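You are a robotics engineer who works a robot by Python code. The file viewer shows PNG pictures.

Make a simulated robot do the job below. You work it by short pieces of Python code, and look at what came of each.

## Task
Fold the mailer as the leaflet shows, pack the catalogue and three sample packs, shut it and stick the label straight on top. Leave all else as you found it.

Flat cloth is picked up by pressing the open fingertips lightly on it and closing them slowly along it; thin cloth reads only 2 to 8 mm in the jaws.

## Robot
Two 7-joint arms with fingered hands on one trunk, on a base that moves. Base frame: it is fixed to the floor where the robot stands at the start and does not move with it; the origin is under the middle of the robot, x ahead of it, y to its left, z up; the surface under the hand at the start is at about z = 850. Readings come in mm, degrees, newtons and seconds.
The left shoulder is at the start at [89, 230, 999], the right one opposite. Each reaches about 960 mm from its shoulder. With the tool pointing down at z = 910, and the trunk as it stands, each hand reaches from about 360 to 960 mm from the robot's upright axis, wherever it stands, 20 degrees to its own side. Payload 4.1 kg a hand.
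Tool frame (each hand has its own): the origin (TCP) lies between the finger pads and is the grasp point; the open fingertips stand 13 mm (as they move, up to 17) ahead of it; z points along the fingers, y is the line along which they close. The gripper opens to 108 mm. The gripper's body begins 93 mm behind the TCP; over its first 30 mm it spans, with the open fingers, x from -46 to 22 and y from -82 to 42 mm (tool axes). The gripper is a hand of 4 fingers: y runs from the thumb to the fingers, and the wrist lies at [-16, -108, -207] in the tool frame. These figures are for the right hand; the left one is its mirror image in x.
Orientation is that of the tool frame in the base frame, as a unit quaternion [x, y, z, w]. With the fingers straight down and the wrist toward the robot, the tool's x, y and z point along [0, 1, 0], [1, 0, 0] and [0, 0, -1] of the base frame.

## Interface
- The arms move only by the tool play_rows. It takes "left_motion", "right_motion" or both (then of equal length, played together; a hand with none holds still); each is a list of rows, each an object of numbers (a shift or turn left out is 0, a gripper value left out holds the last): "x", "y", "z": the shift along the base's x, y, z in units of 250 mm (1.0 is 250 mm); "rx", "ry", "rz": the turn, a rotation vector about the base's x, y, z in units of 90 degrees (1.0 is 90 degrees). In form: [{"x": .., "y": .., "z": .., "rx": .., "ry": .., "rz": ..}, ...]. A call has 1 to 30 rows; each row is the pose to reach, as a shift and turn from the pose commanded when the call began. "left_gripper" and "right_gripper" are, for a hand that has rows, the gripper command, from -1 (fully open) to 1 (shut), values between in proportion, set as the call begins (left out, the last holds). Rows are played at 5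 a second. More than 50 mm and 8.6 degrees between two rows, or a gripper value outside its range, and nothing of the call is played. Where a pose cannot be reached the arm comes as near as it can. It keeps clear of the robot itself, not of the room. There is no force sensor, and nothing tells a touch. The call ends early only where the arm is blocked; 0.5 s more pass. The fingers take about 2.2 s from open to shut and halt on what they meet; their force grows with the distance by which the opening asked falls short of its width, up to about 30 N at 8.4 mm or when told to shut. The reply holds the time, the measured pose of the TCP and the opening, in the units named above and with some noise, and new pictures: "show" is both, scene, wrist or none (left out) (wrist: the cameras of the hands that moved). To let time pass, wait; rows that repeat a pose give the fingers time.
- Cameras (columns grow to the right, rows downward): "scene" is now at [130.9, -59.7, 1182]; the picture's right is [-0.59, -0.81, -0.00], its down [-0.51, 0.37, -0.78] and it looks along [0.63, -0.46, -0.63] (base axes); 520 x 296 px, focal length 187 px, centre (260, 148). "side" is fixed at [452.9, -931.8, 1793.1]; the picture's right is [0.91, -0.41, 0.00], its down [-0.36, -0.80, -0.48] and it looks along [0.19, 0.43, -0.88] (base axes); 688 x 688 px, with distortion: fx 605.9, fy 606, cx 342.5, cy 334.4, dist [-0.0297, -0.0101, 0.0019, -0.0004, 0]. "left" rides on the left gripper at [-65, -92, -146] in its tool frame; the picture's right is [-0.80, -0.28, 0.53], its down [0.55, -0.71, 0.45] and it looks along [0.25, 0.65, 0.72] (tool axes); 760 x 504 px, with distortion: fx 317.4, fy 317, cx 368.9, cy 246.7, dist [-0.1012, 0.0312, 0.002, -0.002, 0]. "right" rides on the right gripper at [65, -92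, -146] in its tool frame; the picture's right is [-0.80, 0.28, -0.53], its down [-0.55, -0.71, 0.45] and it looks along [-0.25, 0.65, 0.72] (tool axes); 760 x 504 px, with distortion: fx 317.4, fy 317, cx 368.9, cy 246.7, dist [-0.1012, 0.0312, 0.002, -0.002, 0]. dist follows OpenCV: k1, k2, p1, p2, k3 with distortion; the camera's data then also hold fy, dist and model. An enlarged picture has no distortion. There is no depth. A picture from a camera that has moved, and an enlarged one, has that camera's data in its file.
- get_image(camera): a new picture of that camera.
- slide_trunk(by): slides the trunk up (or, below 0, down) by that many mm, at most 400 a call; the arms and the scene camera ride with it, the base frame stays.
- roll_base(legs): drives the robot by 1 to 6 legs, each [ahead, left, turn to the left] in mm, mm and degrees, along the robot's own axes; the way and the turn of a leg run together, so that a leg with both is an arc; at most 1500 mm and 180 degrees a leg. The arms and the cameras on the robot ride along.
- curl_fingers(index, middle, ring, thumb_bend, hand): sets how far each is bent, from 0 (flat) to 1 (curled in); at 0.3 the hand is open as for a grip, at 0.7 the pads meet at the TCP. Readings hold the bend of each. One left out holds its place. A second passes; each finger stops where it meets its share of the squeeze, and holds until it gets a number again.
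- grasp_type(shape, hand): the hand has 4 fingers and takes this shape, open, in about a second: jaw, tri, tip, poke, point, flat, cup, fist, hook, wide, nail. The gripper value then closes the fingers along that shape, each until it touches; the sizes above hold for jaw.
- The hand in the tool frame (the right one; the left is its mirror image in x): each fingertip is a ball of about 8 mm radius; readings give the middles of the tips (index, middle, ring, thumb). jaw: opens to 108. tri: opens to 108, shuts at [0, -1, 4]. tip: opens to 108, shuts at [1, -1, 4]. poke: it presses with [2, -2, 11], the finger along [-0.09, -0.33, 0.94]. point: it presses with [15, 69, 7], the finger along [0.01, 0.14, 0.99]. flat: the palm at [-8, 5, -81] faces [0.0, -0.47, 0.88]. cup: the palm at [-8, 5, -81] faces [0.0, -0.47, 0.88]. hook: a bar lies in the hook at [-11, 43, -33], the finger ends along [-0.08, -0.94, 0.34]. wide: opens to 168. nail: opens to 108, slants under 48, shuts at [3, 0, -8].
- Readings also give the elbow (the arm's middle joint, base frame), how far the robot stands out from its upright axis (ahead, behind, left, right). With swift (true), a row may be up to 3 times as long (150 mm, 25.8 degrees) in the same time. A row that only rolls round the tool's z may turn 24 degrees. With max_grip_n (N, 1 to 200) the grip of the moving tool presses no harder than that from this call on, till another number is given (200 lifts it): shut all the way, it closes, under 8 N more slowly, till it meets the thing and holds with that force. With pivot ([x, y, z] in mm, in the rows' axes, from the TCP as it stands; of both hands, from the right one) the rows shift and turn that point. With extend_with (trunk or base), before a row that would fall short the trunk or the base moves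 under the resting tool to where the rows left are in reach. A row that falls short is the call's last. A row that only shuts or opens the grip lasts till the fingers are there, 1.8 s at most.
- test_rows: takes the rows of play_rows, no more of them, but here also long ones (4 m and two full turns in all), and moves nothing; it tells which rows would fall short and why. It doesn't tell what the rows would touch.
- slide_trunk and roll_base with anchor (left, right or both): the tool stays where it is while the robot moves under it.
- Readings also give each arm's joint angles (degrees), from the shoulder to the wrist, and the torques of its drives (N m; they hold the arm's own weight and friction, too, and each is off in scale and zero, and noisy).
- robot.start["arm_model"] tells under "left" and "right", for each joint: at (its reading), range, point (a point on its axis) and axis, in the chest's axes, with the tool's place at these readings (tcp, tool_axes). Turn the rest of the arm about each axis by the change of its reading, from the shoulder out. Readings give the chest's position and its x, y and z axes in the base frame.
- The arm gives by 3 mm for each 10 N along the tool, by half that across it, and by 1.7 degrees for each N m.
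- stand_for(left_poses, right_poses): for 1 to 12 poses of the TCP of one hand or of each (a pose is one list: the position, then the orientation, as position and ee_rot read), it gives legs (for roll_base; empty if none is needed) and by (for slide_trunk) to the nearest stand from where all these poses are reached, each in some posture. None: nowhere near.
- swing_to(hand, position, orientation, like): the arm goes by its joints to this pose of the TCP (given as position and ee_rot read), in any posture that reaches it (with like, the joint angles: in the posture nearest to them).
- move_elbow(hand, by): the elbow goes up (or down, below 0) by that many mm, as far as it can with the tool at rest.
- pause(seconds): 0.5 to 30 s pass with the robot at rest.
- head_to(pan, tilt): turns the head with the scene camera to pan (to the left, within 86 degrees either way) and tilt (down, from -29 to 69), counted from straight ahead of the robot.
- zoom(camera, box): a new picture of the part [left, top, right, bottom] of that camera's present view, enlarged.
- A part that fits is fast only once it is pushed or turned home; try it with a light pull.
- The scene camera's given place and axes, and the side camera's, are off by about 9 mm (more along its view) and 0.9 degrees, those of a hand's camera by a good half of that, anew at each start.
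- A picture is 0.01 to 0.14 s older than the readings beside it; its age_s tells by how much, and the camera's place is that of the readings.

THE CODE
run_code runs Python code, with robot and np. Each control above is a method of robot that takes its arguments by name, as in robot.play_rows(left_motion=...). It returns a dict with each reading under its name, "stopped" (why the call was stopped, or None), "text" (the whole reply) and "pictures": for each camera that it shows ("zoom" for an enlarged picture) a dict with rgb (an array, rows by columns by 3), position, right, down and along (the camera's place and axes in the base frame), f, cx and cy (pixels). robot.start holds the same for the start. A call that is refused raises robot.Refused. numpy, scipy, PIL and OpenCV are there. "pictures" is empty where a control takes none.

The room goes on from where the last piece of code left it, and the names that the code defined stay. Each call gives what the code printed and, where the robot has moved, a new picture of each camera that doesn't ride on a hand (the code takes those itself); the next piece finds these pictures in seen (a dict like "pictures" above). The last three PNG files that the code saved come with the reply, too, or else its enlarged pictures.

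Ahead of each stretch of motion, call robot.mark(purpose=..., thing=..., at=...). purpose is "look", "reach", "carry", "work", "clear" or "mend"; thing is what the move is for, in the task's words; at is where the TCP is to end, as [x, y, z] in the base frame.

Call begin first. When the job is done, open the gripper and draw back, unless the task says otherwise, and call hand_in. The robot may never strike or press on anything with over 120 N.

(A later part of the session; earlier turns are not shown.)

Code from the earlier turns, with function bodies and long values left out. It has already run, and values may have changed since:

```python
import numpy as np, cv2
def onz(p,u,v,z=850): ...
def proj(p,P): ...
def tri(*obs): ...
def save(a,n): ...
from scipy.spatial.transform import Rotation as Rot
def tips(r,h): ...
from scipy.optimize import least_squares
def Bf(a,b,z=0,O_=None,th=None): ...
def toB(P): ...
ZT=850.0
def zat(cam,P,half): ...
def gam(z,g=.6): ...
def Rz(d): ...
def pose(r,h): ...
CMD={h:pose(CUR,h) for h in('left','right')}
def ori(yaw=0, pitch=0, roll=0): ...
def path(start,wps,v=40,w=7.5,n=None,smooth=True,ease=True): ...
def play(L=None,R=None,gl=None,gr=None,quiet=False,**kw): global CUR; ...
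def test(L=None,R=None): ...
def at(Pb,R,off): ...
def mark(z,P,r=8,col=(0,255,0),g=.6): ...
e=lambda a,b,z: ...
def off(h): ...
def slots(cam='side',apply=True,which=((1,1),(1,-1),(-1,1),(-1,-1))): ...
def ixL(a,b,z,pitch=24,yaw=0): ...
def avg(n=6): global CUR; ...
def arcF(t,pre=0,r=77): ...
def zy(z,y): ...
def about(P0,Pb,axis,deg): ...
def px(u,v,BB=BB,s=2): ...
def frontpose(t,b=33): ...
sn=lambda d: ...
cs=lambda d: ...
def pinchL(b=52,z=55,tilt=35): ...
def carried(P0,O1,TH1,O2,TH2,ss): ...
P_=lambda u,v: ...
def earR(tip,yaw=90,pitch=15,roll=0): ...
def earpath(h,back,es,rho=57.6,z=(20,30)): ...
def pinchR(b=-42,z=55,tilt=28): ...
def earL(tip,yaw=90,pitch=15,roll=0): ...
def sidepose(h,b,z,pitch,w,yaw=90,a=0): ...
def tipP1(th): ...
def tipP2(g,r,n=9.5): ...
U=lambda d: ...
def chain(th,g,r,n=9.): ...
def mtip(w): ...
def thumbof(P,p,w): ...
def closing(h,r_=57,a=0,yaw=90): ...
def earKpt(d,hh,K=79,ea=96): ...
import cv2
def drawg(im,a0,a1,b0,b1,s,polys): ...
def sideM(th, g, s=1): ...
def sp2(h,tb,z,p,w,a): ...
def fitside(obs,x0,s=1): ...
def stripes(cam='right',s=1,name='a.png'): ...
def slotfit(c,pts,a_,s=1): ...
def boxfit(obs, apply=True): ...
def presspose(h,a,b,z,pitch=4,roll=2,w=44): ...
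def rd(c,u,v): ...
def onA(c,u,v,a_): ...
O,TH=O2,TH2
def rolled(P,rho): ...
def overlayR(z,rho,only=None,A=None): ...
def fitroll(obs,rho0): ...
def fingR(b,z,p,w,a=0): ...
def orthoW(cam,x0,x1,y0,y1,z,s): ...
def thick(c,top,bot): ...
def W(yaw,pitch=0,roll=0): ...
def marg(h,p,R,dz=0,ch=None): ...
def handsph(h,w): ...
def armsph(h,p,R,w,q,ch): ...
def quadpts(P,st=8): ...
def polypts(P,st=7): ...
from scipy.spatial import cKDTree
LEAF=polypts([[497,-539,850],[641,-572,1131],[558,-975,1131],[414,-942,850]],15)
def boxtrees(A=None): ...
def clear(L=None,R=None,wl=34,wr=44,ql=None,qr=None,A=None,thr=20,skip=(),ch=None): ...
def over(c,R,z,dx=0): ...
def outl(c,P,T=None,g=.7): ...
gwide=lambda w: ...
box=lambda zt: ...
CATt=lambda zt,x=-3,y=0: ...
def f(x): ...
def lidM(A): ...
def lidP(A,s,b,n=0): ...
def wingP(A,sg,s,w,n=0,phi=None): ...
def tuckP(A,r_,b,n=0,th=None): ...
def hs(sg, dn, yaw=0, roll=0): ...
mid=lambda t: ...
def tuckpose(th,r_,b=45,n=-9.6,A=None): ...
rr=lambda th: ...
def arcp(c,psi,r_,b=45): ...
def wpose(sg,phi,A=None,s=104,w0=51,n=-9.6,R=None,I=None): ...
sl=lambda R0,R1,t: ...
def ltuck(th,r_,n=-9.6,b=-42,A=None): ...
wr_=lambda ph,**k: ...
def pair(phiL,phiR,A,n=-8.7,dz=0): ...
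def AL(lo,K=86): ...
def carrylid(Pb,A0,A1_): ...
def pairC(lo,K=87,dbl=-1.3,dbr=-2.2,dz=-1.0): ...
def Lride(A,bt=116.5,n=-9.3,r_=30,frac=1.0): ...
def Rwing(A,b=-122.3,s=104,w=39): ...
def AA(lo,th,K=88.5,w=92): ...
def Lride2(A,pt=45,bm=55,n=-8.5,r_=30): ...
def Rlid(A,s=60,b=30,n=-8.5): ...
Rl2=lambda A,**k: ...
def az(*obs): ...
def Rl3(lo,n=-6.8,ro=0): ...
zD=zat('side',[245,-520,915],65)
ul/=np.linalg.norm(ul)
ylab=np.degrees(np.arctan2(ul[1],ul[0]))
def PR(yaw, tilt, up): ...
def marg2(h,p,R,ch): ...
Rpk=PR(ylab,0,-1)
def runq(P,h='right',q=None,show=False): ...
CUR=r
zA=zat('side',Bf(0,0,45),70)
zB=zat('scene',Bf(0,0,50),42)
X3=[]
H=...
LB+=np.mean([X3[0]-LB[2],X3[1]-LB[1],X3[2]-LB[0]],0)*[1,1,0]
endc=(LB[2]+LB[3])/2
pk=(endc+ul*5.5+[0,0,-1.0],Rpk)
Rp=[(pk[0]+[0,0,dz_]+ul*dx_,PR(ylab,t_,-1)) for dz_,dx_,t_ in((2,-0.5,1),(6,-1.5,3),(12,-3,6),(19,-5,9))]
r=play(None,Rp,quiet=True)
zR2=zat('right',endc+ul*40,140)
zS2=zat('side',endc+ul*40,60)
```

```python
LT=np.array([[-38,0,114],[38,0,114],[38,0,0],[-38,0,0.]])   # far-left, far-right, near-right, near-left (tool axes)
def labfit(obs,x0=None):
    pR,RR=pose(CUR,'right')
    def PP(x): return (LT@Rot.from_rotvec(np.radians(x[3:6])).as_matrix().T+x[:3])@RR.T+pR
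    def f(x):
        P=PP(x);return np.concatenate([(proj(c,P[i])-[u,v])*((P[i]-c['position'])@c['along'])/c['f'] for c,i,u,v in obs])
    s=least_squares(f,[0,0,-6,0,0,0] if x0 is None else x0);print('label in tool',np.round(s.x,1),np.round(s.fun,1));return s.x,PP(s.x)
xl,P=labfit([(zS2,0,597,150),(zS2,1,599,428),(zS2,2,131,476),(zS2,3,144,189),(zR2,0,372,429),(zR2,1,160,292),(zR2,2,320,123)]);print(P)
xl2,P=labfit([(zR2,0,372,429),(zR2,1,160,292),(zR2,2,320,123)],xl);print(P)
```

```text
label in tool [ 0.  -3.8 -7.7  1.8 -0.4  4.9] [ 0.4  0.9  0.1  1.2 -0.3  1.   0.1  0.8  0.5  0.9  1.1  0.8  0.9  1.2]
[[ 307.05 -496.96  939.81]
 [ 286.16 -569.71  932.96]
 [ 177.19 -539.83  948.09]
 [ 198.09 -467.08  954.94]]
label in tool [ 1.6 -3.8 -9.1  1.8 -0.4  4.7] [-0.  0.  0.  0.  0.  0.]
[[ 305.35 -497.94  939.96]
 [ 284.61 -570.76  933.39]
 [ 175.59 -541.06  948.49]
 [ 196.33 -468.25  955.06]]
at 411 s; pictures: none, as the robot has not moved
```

```python
xl=(xl+xl2)/2
ZL=80.0
def labpose(h,tau,xl_=None,a=57,b=-20,yaw=0,roll=0):
    xl_=xl if xl_ is None else xl_
    Rl_=PR(TH+yaw,tau,-1)@Rz(roll);Q=Rot.from_rotvec(np.radians(xl_[3:6])).as_matrix();Rt=Rl_@Q.T
    near=Bf(a,b,ZL+h)-Rl_[:,2]*114
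    return (near-Rt@xl_[:3],Rt)
hv=labpose(16,23);print(toB(hv[0]))
p0,R0=CMD['right']
Rw=[(p0+[2,8,42],PR(ylab,9,-1)),(np.array([270,-430,1015.]),PR(-12,10,-1)),(np.array([420,-310,1020.]),PR(-6,12,-1)),(np.array([590,-100,1020.]),PR(-2,17,-1)),(hv[0]+e(-25,-8,22),hv[1]),hv]
Rp=path(CMD['right'],Rw,v=38,w=7);print(len(Rp));runq(Rp,show=True);clear([CMD['left']],Rp,wl=40,wr=0);test(None,Rp)
# label corners against the surroundings on the way
Qq=Rot.from_rotvec(np.radians(xl[3:6])).as_matrix();tl=cKDTree(LEAF)
print([ (int(((LT@Qq.T+xl[:3])@Rm.T+p)[:,2].min()-ZT),int(tl.query((LT@Qq.T+xl[:3])@Rm.T+p)[0].min())) for p,Rm in Rp])
clear([CMD['left']],[labpose(0,23)],wl=40,wr=0,thr=15)
```

```text
[-41.94 -19.56 133.5 ]
26
2 [  12   90 -125  118  -81  -69  -30] 0 el [  80. -618. 1404.] wr [  34. -419. 1143.]
5 [  15   85 -123  130  -70  -69  -49] 0 el [  99. -620. 1370.] wr [ 109. -364. 1159.]
8 [  20   73 -120  138  -54  -75  -67] 0 el [ 143. -613. 1302.] wr [ 191. -313. 1166.]
11 [  26   57 -114  142  -37  -86  -79] 0 el [ 220. -576. 1218.] wr [ 271. -249. 1171.]
14 [  31   38 -107  139  -20  -97  -85] 0 el [ 309. -502. 1153.] wr [ 344. -169. 1177.]
17 [  36   22  -99  130   -7 -101  -87] 0 el [ 382. -421. 1130.] wr [ 414.  -89. 1183.]
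20 [  41    8  -93  116    6 -102  -91] 0 el [ 439. -332. 1133.] wr [ 486.   -2. 1191.]
23 [ 46  -3 -88  99  14 -98 -95] 0 el [ 472. -262. 1151.] wr [ 553.   65. 1190.]
25 [ 47  -6 -87  88  16 -91 -97] 0 el [ 481. -241. 1160.] wr [ 592.   80. 1167.]
end [ 47  -6 -87  88  16 -91 -97] minmarg 2 err 0 maxstep 7
0 r6-disp 20
1 r6-disp 35
2 r7-disp 40
3 r2-disp 37
4 r2-disp 46
5 r2-disp 51
q {'left': [8, 60, -24, 60, -40, 77, 66], 'right': [47, -7, -88, 87, 16, -90, -97]}
every row is in reach
right fingertips at the last pose, as now bent (base frame): [[736.0, 43.0, 978.0], [736.0, 62.0, 978.0], [733.0, 80.0, 979.0], [741.0, 51.0, 989.0]]
[(113, 229), (130, 236), (139, 232), (146, 217), (150, 199), (151, 186), (152, 176), (152, 171), (152, 173), (152, 184), (152, 202), (150, 225), (149, 253), (148, 284), (147, 317), (146, 350), (144, 379), (143, 406), (142, 433), (139, 464), (135, 495), (131, 523), (126, 548), (121, 567), (114, 579), (96, 589)]
0 r12-F 13; r6-lid 13; r11-tuck 13
q {'left': [8, 60, -24, 60, -40, 77, 66], 'right': [25, -15, -71, 80, -8, -89, -121]}
at 411 s; pictures: scene, side
```

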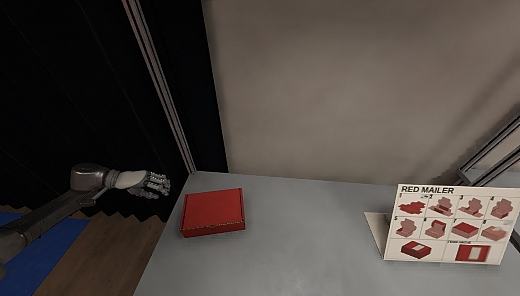

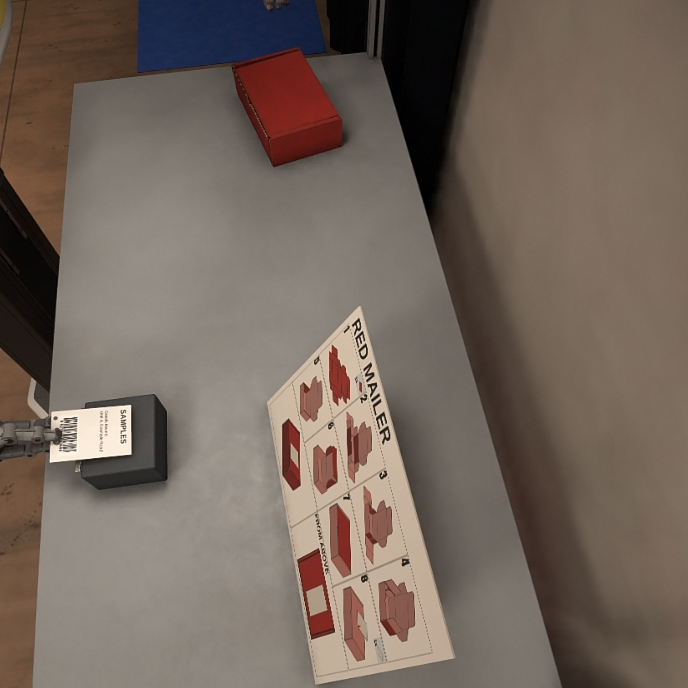

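```python
robot.mark(purpose='carry',thing='label',at=labpose(0,23)[0].tolist())
r=play(None,Rp[:3],quiet=True);print(r['right_fingertips'])
zt=zat('side',pose(r,'right')[0]+ul*45,60);save(gam(zt,.9),'c.png')
ft=np.array(r['right_fingertips'])
if ft[0,1]-ft[3,1]>10:
    r=play(None,Rp[3:]);print(r['right_fingertips'])
pR,RR=pose(r,'right');P=(LT@Qq.T+xl[:3])@RR.T+pR
zS=zat('side',P.mean(0),55);save(outl(zS,P),'a.png')
zR=zat('right',P.mean(0),160);save(outl(zR,P,g=1),'b.png')
```

```text
right err [1.35 2.58 0.7 ] 0.4
[[8.2, 4.4, 3.9], [-10.4, 2.7, 1.6], [-28.7, 2.0, 0.4], [1.2, -7.7, 3.2]]
t 418.2 stopped None
left [824.1, 258.5, 997.0] B [ 43.49 190.39 147.  ] w 39.1 jaw q [6.7, 60.1, -23.6, 61.1, -39.8, 76.1, 66.3] elb [524.3, 479.3, 1230.6]
right [734.7, 51.0, 981.7] B [-41.84 -18.81 131.7 ] w 0.0 wide q [55.9, -5.1, -94.1, 90.0, 24.2, -87.6, -87.8] elb [513.0, -254.0, 1199.4]
right joints allow a turn about the tool's z of: [110.0, -40.0]
right err [ 0.09  0.75 -1.8 ] 0.4
[[9.1, 4.6, 4.0], [-10.4, 2.7, 1.6], [-26.8, 2.3, -0.1], [1.2, -7.7, 3.2]]
at 418 s; pictures: scene, side, c.png, a.png, b.png
```

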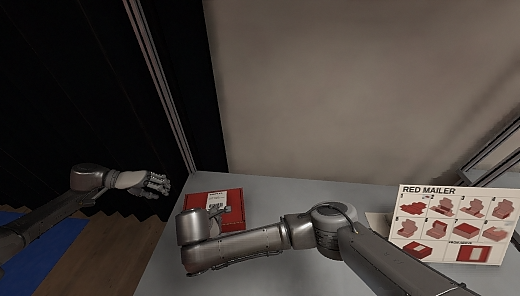

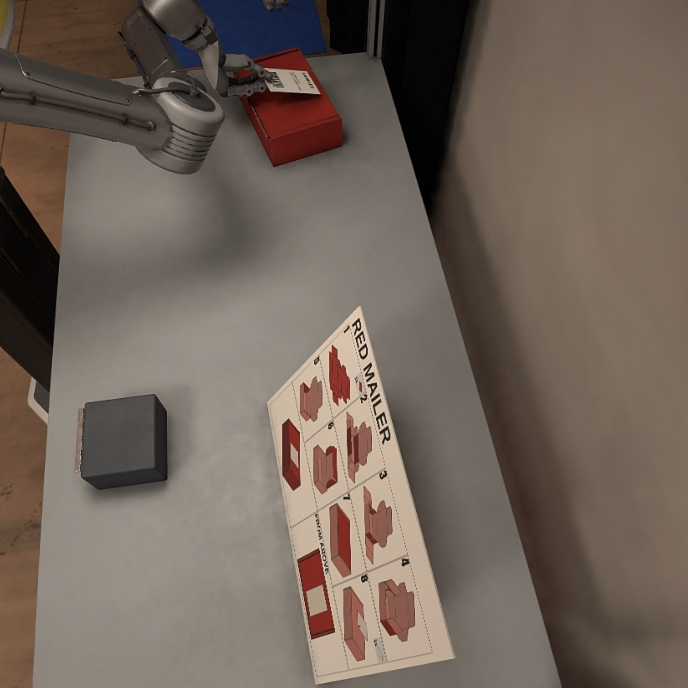

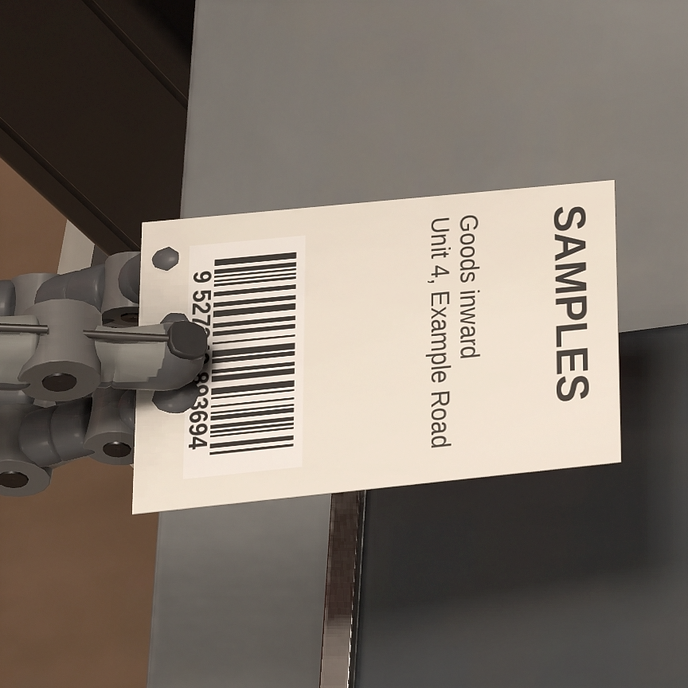

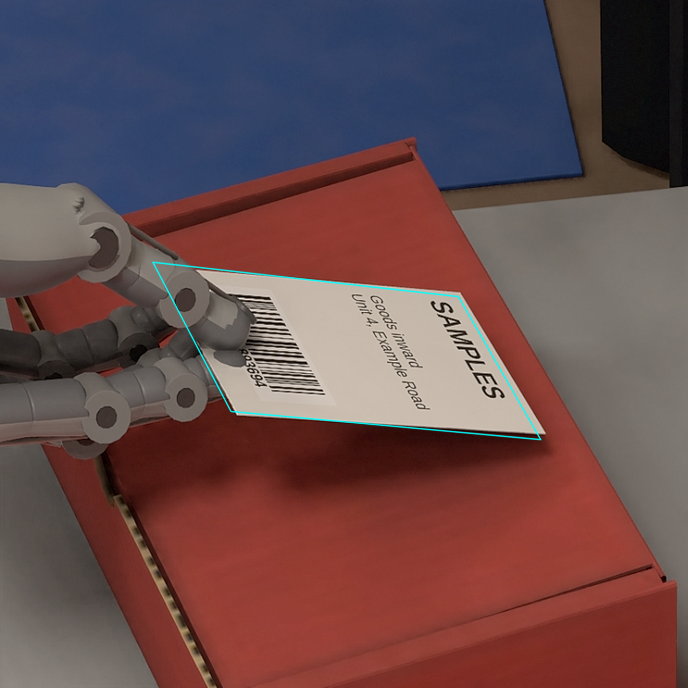

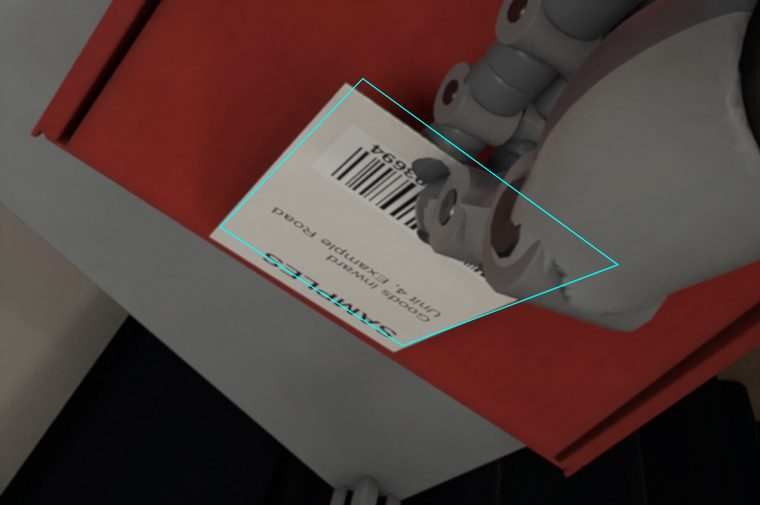

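```python
zB=zat('scene',Bf(15,0,85),36);save(gam(zB,.8),'a.png')
zL=zat('left',Bf(10,-10,85),150);save(gam(zL,.8),'b.png')
zS=zat('side',Bf(0,0,70),66);save(gam(zS,.8),'c.png')
```

```text
at 418 s; pictures: a.png, b.png, c.png
```

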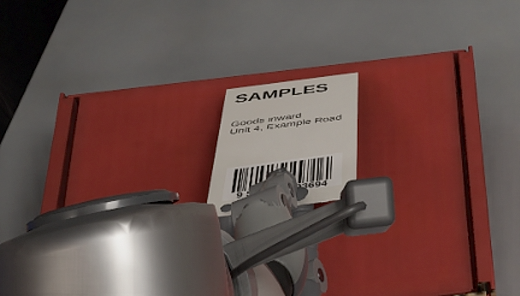

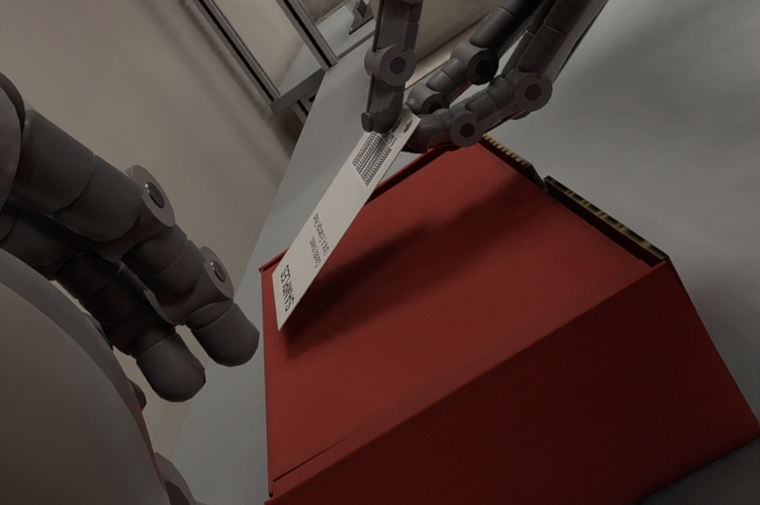

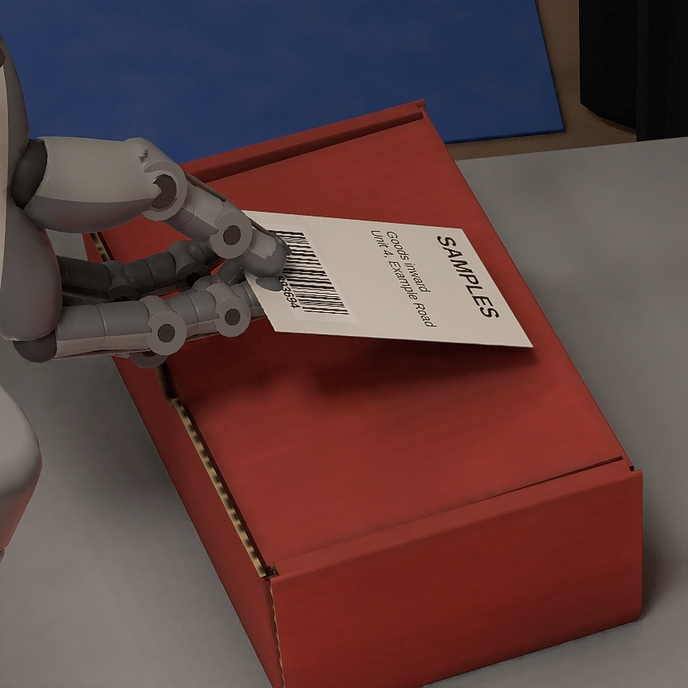

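```python
BC={'bl':(78,122.5,79),'br':(78,-122.5,79),'fl':(-78,122.5,79),'fr':(-78,-122.5,79)}
def bundle(data,x0,flat=False):
    # data: list of (pic,{corner name or label index:(u,v)})
    def LP(x): return (LT-[0,0,57])@(PR(x[3],x[4],-1)@Rz(x[5])).T+x[:3]
    def f(x):
        out=[];Lb=LP(x)
        for k,(c,ob) in enumerate(data):
            d=x[6+6*k:12+6*k];Q=Rot.from_rotvec(np.radians(d[:3])).as_matrix();c2=dict(c);c2['position']=c['position']+d[3:]
            for n_ in('right','down','along'): c2[n_]=Q@c[n_]
            for key,uv in ob.items():
                X=Bf(*(BC[key] if isinstance(key,str) else Lb[key]));out+=list((proj(c2,X)-uv)*((X-c2['position'])@c2['along'])/c['f']/0.5)
            out+=list(d[:3]/0.6)+list(d[3:]/4)
        return np.array(out)
    s=least_squares(f,list(x0)+[0]*(6*len(data)));print('centre,yaw,tilt,roll',np.round(s.x[:6],1),'rms',round(float(np.sqrt(np.mean(s.fun**2))),2));print(np.round(LP(s.x),1));return s.x[:6],LP(s.x)
xb,Lb=bundle([(zB,{'bl':(60,95),'br':(472,47),'fr':(494,283),0:(227,89),1:(358,72)}),(zL,{'br':(259,269),'bl':(265,500),'fl':(669,260),0:(279,331),1:(272,273),3:(420,118)}),
 (zS,{'bl':(421,100),'br':(642,472),'fr':(271,579),0:(461,229),1:(533,347),2:(274,331)}),(zR,{'br':(33,135),'bl':(568,476),0:(397,351),1:(210,236),2:(346,83)})],[0,-20,115,0,23,0])
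```

```text
centre,yaw,tilt,roll [  5.8 -17.1 113.8   1.   22.1   0.1] rms 0.82
[[ 57.9  21.8  92.4]
 [ 59.2 -54.2  92.3]
 [-46.4 -56.1 135.2]
 [-47.7  19.9 135.3]]
at 418 s; pictures: none, as the robot has not moved
```

```python
p0,R0=CMD['right'];fe=(Lb[0]+Lb[1])/2
q1=about((p0,R0),fe,(0,0,1),-1.0);q1=(q1[0]+e(57-fe[0],-20.3-fe[1],0),q1[1])
Rp=[(q1[0]+[0,0,d],q1[1]) for d in(-3,-8,-11.5,-13.5,-14.6)]
RPn=ori(-90,0);IP=np.array([-9,28,4.])
def Lpin(a,b,z): return at((a,b,z),RPn,IP)
Lp=path(CMD['left'],[(Lpin(54,40,135)[0],sl(CMD['left'][1],RPn,.75)),Lpin(52,-20,104)],v=32);print(len(Lp))
Rp=Rp+[Rp[-1]]*(len(Lp)-len(Rp))
clear(Lp,Rp,wl=40,wr=0,thr=10);test(Lp,Rp)
robot.mark(purpose='carry',thing='label',at=Rp[-1][0].tolist())
r=play(Lp,Rp,quiet=True);print(toB(tips(r,'left')),toB(tips(r,'right')))
zB=zat('scene',Bf(15,0,85),36);save(gam(zB,.8),'a.png')
zL=zat('left',Bf(20,-10,85),170);save(gam(zL,.8),'b.png')
zS=zat('side',Bf(0,0,70),66);save(gam(zS,.8),'c.png')
```

```text
7
q {'left': [31, 58, -49, 78, -77, 51, 111], 'right': [55, -5, -95, 89, 23, -87, -87]}
every row is in reach
left fingertips at the last pose, as now bent (base frame): [[830.0, 49.0, 954.0], [848.0, 49.0, 954.0], [865.0, 48.0, 958.0], [841.0, 104.0, 955.0]]
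right fingertips at the last pose, as now bent (base frame): [[735.0, 40.0, 963.0], [734.0, 59.0, 963.0], [732.0, 76.0, 964.0], [739.0, 49.0, 974.0]]
left err [ 0.73  1.01 -0.7 ] 0.2
right err [ 0.12  2.38 -0.9 ] 0.4
[[ 53.83 -17.51 103.78]
 [ 72.34 -17.55 103.32]
 [ 88.33 -18.49 107.35]
 [ 63.24  36.92 104.3 ]] [[-41.69 -29.04 112.83]
 [-43.2   -9.4  114.11]
 [-44.7    7.02 113.97]
 [-38.49 -19.21 124.74]]
at 420 s; pictures: scene, side, a.png, b.png, c.png
```

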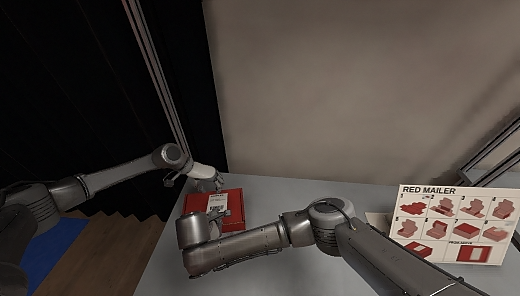

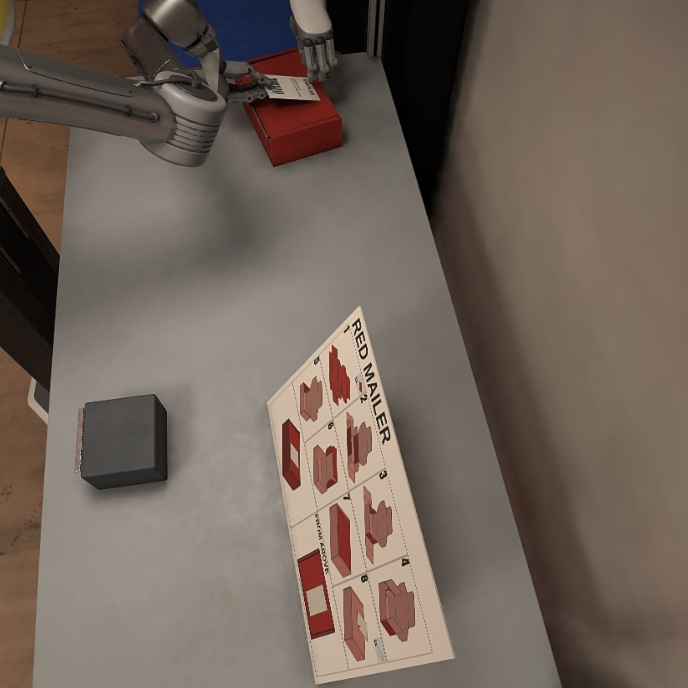

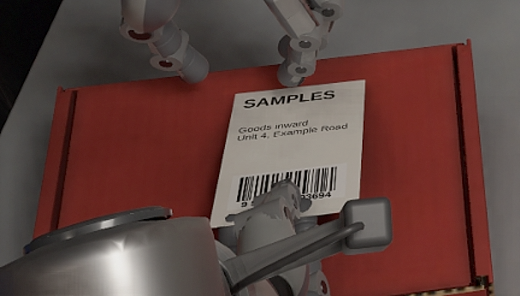

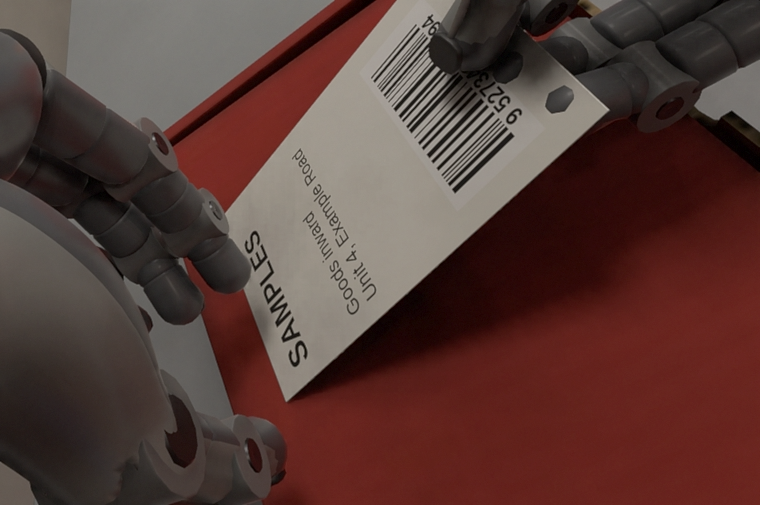

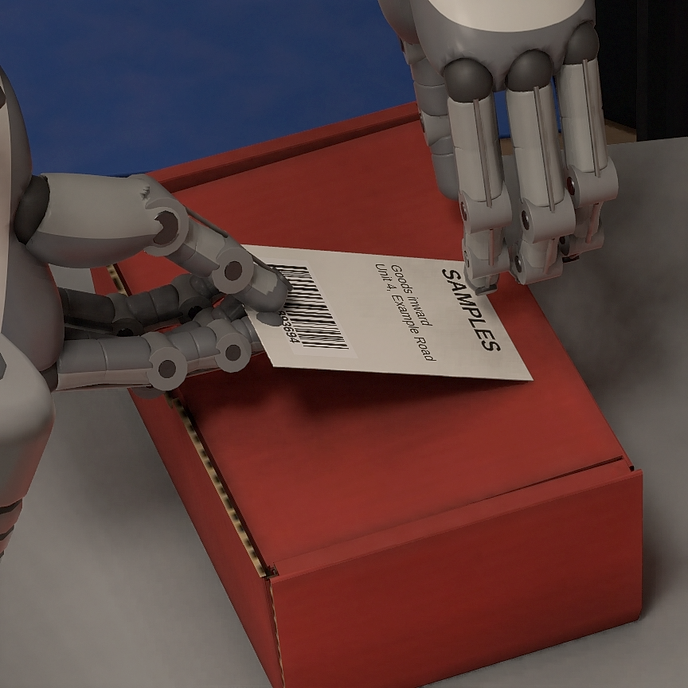

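```python
xb,Lb=bundle([(zB,{'bl':(58,87),'br':(471,39),'fr':(493,274),0:(234,93),1:(365,79)}),
 (zS,{'br':(642,472),'fr':(271,579),1:(533,380),2:(272,365)}),(zL,{0:(287,402),3:(609,112)})],[4,-20,100,0,22,0])
zR=zat('right',Bf(10,-20,95),170);save(gam(zR,.8),'a.png')
z1=zat('side',Bf(57,-58,79),16);save(gam(z1,.7),'b.png')
z2=zat('left',Bf(57,18,79),50);save(gam(z2,.6),'c.png')
```

```text
centre,yaw,tilt,roll [  4.1 -18.8  99.3  -0.7  20.7   0.6] rms 0.93
[[ 58.   18.6  79.5]
 [ 56.9 -57.4  78.8]
 [-49.8 -56.2 119.1]
 [-48.6  19.8 119.8]]
at 420 s; pictures: a.png, b.png, c.png
```

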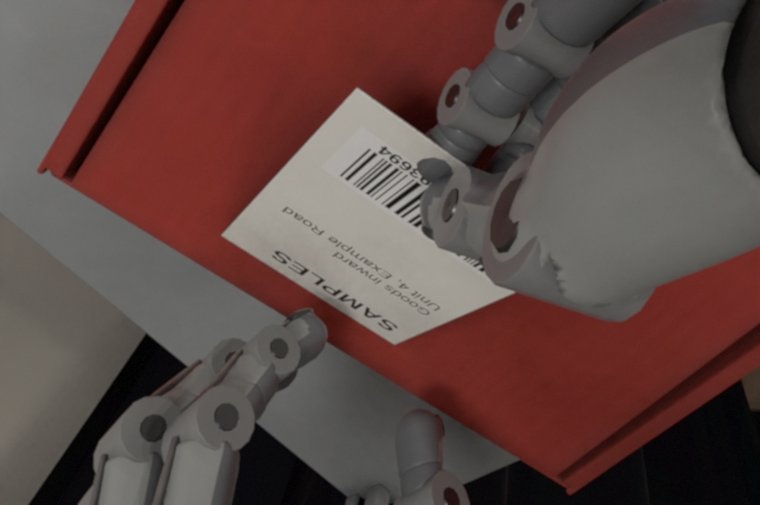

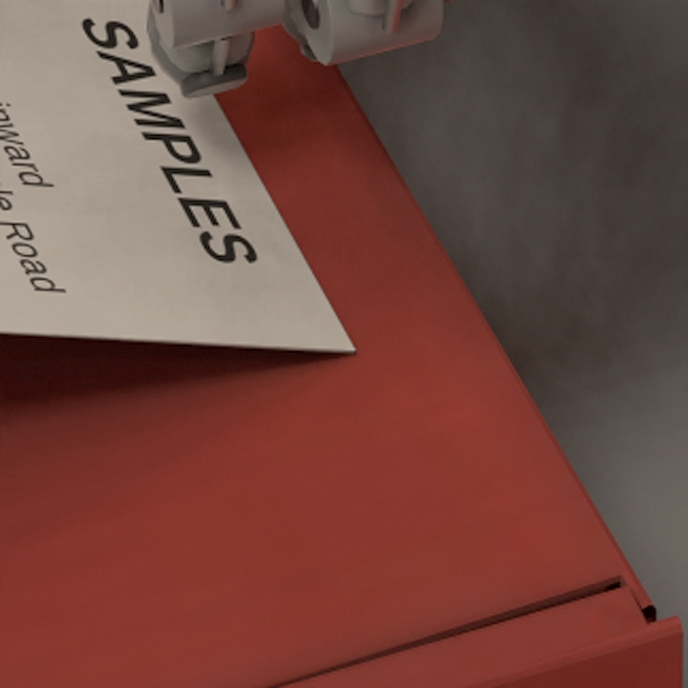

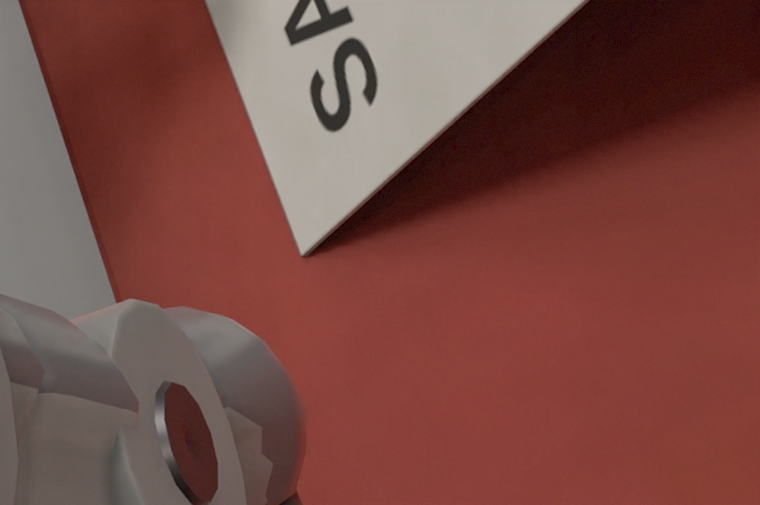

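```python
xb,Lb=bundle([(zB,{'bl':(58,87),'br':(471,39),'fr':(493,274),0:(234,93),1:(365,79)}),
 (zS,{'br':(642,472),'fr':(271,579),1:(533,380),2:(272,365)}),(zL,{0:(287,402),3:(609,112)}),(zR,{'br':(38,171),'bl':(570,494),0:(395,344),1:(222,236),2:(357,88)})],[4,-20,100,0,22,0])
robot.mark(purpose='work',thing='label',at=Lpin(51,-20,89)[0].tolist())
p0,R0=CMD['right'];q2=about((p0,R0),(57,-19.5,79),(0,0,1),float(np.clip(-xb[3],-1,1)))
r=play([Lpin(51,-20.5,z_) for z_ in(97,92,89.5)],[q2],quiet=True);print(toB(tips(r,'left')),r['left_fingertips'])
zR=zat('right',Bf(10,-20,95),170);save(gam(zR,.8),'a.png')
zS=zat('side',Bf(0,0,70),66);save(gam(zS,.8),'b.png')
z2=zat('left',Bf(52,-20,84),70);save(gam(z2,.6),'c.png')
```

```text
centre,yaw,tilt,roll [  3.9 -19.2  99.7  -0.6  20.6   0.1] rms 0.84
[[ 57.7  18.3  79.7]
 [ 56.9 -57.7  79.5]
 [-49.8 -56.6 119.7]
 [-49.   19.4 119.9]]
left err [1.06 0.4  2.9 ] 0.5
right err [-1.16  0.52 -1.6 ] 0.4
[[ 53.16 -18.65  93.1 ]
 [ 71.66 -18.69  92.63]
 [ 87.65 -19.61  96.68]
 [ 62.56  35.78  93.18]] [[-8.0, 26.5, 3.5], [10.5, 26.6, 4.0], [26.5, 27.6, 0.0], [1.6, -27.9, 3.0]]
at 421 s; pictures: scene, side, a.png, b.png, c.png
```

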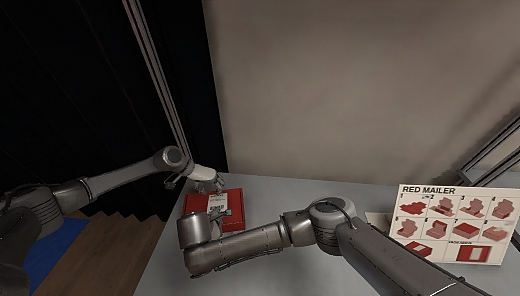

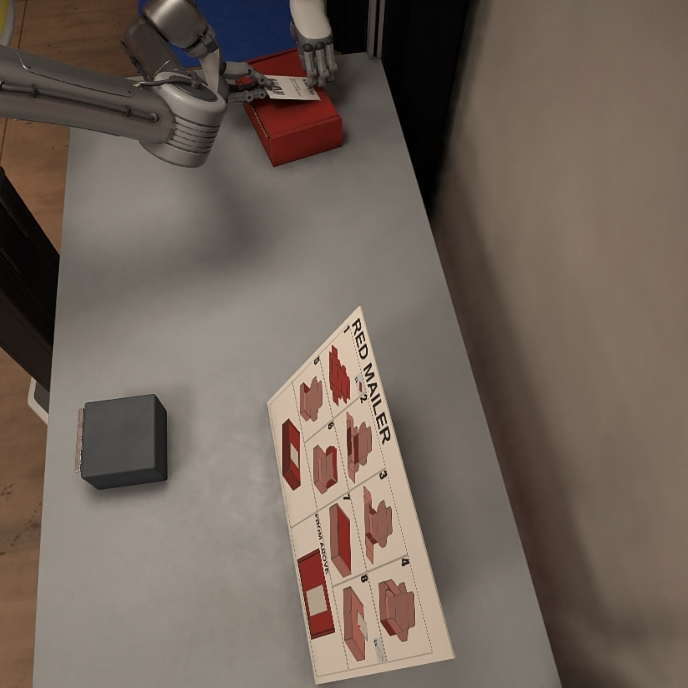

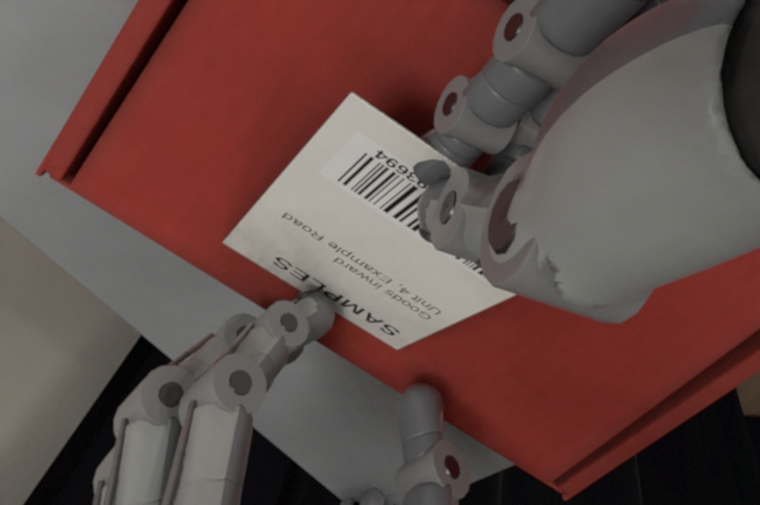

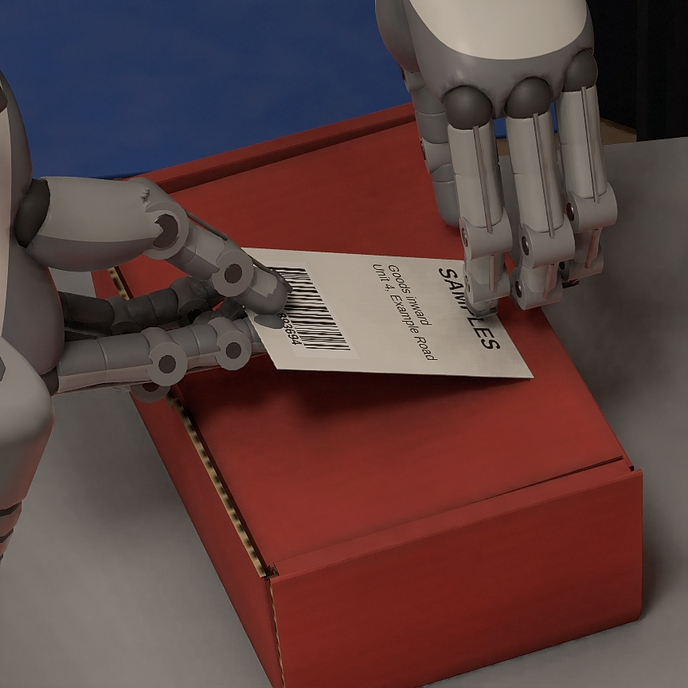

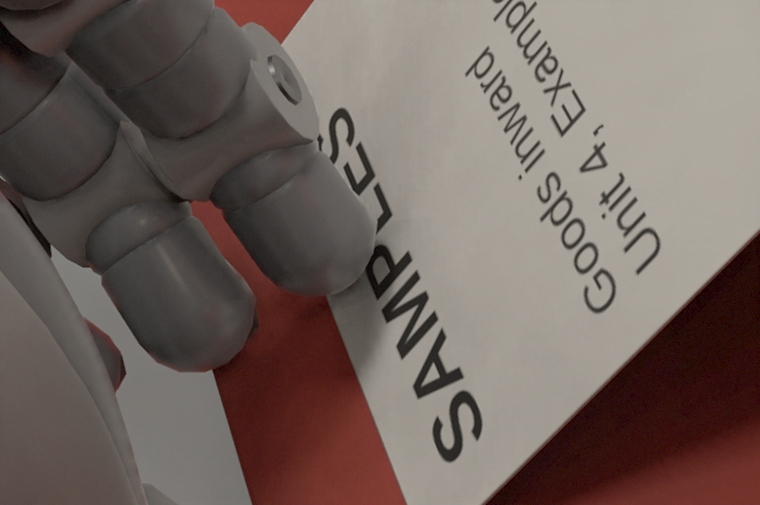

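```python
r=play([Lpin(50.5,-20.5,87.3)],quiet=True);print(toB(tips(r,'left'))[:2])
p0,R0=CMD['right']
Rp=[(p0,R0)]+[(p0+e(a_,0,z_),R0) for a_,z_ in((-2,-3),(-7,-6),(-14,-8),(-23,-8.5),(-35,-7),(-55,0),(-80,14))]
Lp=[Lpin(50.5,-20.5,z_) for z_ in(87,86.6,86.2,85.6,85,84.6,84.4,84.4)]
robot.mark(purpose='clear',thing='label',at=Rp[-1][0].tolist())
r=play(Lp,Rp,gr=gwide(13),quiet=True);print(toB(tips(r,'left')),r['right_fingertips'])
zB=zat('scene',Bf(0,0,80),40);save(gam(zB,.8),'a.png')
zS=zat('side',Bf(0,0,70),66);save(gam(zS,.8),'b.png')
zL=zat('left',Bf(0,-10,80),200);save(gam(zL,.8),'c.png')
```

```text
left err [1.96 0.11 5.3 ] 0.8
[[ 53.   -19.06  92.77]
 [ 72.   -19.03  92.97]]
left err [ 1.19 -1.41  4.  ] 0.5
right err [-0.97  0.46 -0.8 ] 0.4
[[ 51.91 -23.16  89.14]
 [ 71.3  -20.49  88.6 ]
 [ 87.29 -21.41  92.67]
 [ 62.9   35.58  89.13]] [[9.1, 14.2, 3.7], [-9.4, 14.5, 4.1], [-26.9, 15.2, -0.2], [0.5, -16.1, 2.6]]
at 425 s; pictures: scene, side, a.png, b.png, c.png
```

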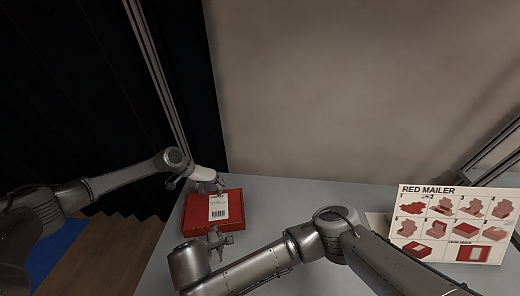

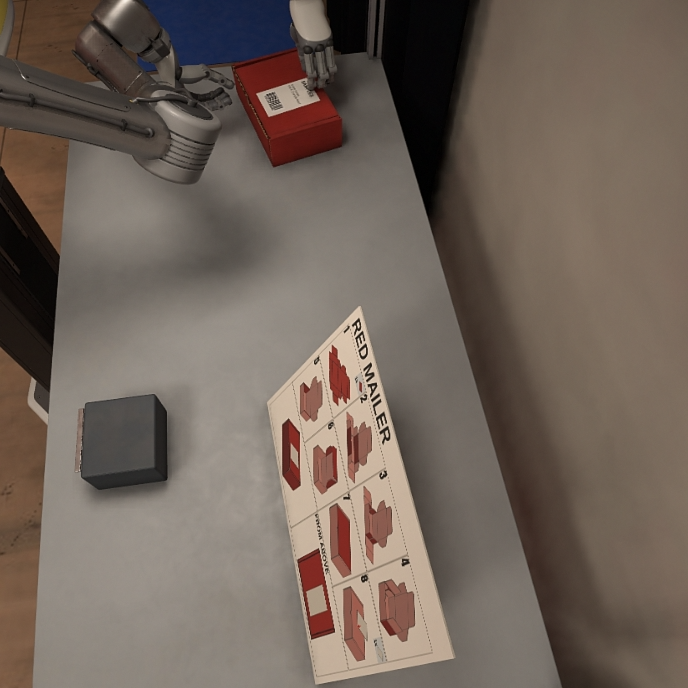

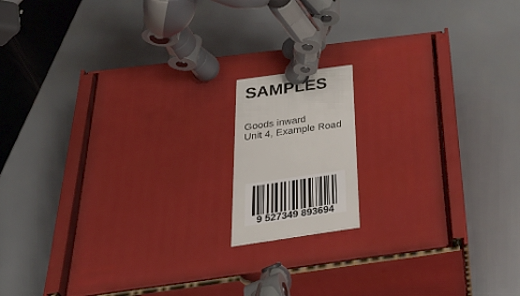

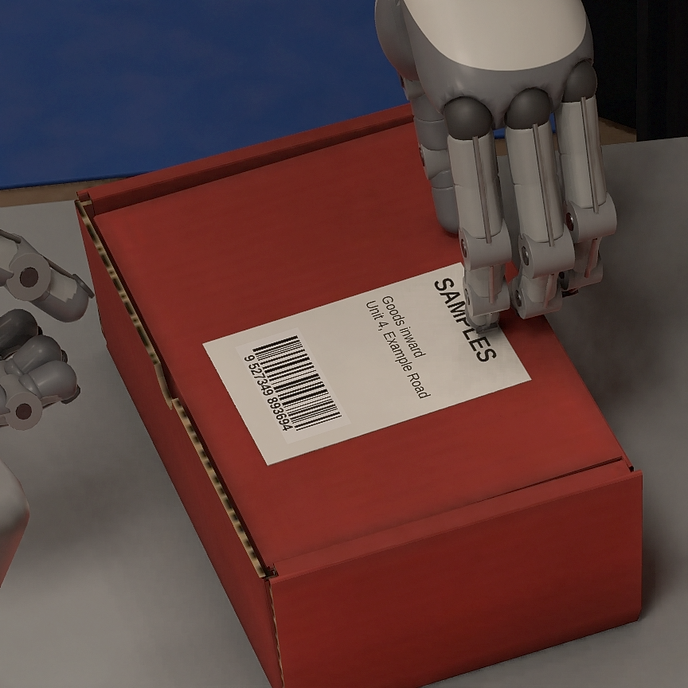

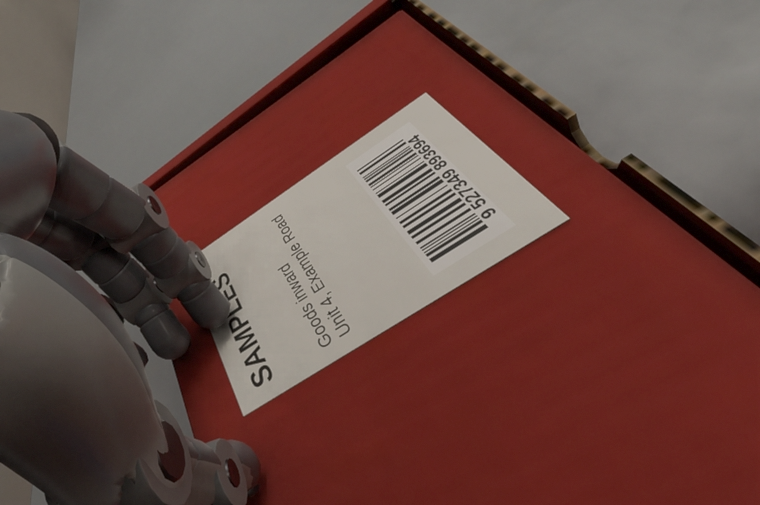

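```python
xb,Lb=bundle([(zB,{'bl':(81,71),'br':(447,28),'fr':(467,237),'fl':(46,293),0:(236,80),1:(352,65),2:(360,227),3:(231,247)}),
 (zS,{'br':(642,472),'fr':(271,579),'fl':(77,195),1:(531,380),2:(268,465),3:(203,344)})],[0,-20,79,0,0,0])
def pressat(a,z): return [Lpin(a,-47,97),Lpin(a,-47,89),Lpin(a,-47,z+1.5),Lpin(a,-47,z),Lpin(a,-47,z),Lpin(a,-47,90)]
Lp=[Lpin(50,-21,91),Lpin(42,-32,98),Lpin(22,-44,99)]+pressat(8,82.5)+[Lpin(-4,-47,98),Lpin(-28,-47,98)]+pressat(-42,81)[:-1]
p0,R0=CMD['right']
Rp=path(CMD['right'],[(p0+e(-35,-110,45),PR(TH-8,20,-1))],n=6)
clear(Lp,Rp,wl=40,wr=60,thr=-20);test(Lp,Rp)
robot.mark(purpose='work',thing='label',at=Lp[-1][0].tolist())
r=play(Lp,Rp,gr=gwide(60),quiet=True);print(toB(tips(r,'left')))
zB=zat('scene',Bf(0,0,80),42);save(gam(zB,.8),'a.png')
zS=zat('side',Bf(0,0,70),66);save(gam(zS,.8),'b.png')
```

```text
centre,yaw,tilt,roll [ -1.6 -18.9  76.7   0.8  -2.1   0.3] rms 1.51
[[ 54.8  19.9  79. ]
 [ 56.  -56.1  78.6]
 [-57.9 -57.7  74.5]
 [-59.1  18.2  74.9]]
q {'left': [26, 60, -54, 93, -87, 41, 125], 'right': [53, 11, -102, 123, 14, -105, -67]}
every row is in reach
left fingertips at the last pose, as now bent (base frame): [[734.0, 21.0, 931.0], [753.0, 24.0, 931.0], [770.0, 22.0, 935.0], [746.0, 80.0, 932.0]]
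right fingertips at the last pose, as now bent (base frame): [[613.0, -67.0, 1013.0], [616.0, -49.0, 1012.0], [615.0, -32.0, 1013.0], [624.0, -61.0, 1041.0]]
left err [-0.65  0.65  4.8 ] 0.5
right err [-1.76  2.14  0.5 ] 0.4
[[-43.03 -45.42  86.36]
 [-22.93 -44.87  85.84]
 [ -6.94 -45.75  89.91]
 [-31.56  11.16  86.71]]
at 429 s; pictures: scene, side, a.png, b.png
```

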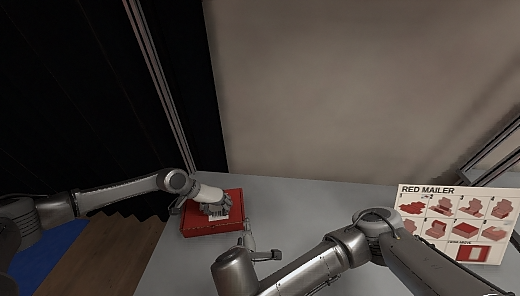

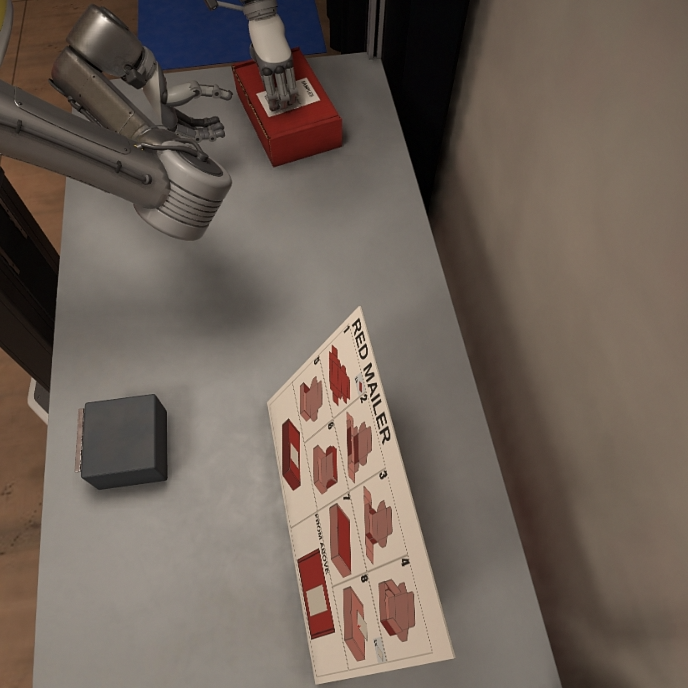

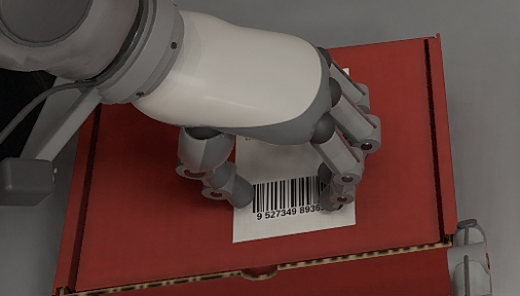

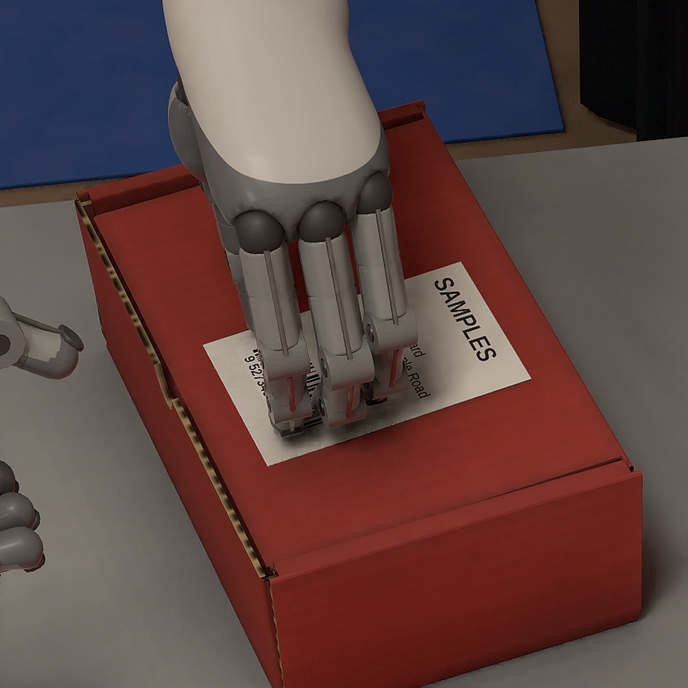

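```python
import inspect
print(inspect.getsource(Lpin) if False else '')
print(CMD['left'])
tg=[Lpin(-42,-47,90),Lpin(-42,-47,102),Lpin(-42,-47,130),Lpin(-70,170,190)]
for t in tg: print(t)
```

```text
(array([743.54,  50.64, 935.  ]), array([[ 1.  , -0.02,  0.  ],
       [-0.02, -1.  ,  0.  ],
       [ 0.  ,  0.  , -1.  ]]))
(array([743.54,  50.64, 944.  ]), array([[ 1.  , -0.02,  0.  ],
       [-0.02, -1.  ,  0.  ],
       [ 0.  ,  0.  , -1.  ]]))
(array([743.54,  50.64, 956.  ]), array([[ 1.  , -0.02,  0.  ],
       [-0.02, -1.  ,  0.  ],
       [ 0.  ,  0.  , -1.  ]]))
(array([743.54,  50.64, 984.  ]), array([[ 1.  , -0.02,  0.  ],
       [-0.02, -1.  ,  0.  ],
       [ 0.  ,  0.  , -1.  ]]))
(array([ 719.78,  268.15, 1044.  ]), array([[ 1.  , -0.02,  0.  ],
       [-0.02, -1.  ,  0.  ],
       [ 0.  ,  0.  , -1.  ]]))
at 429 s; pictures: none, as the robot has not moved
```

```python
robot.mark(purpose='clear',thing='label',at=[float(v) for v in tg[-1][0]])
r=play(path(CMD['left'],tg[:3]))
r=play(path(CMD['left'],tg[3:]),gl=-1)
zat('side',Bf(0,0,70),66); zat('scene',Bf(0,0,80),42)
```

```text
t 430.2 stopped None
left [743.1, 51.8, 981.4] B [-33.46 -17.85 131.4 ] w 40.1 jaw q [27.1, 64.1, -51.4, 99.1, -87.3, 43.5, 129.9] elb [608.1, 442.6, 1278.6]
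right [614.4, -58.3, 1028.0] B [-159.99 -130.44  178.  ] w 57.3 wide q [52.2, 10.3, -102.0, 123.0, 13.8, -105.1, -67.3] elb [488.2, -358.1, 1188.4]
left joints allow a turn about the tool's z of: [360.0, -20.0]
left err [-0.46  1.15 -2.6 ] 0.4
t 432.0 stopped None
left [718.8, 268.5, 1042.1] B [-61.99 198.33 192.1 ] w 104.8 jaw q [-5.5, 89.6, -30.8, 102.6, -51.9, 43.2, 90.3] elb [494.1, 550.7, 1406.4]
right [614.2, -58.1, 1028.1] B [-160.19 -130.25  178.1 ] w 57.3 wide q [52.2, 10.5, -102.0, 123.0, 13.8, -104.9, -67.3] elb [490.2, -355.3, 1187.8]
left joints allow a turn about the tool's z of: [300.0, -40.0]
left err [-0.99  0.33 -1.9 ] 0.4
at 432 s; pictures: scene, side, 1920_zoom.png, 1922_zoom.png
```

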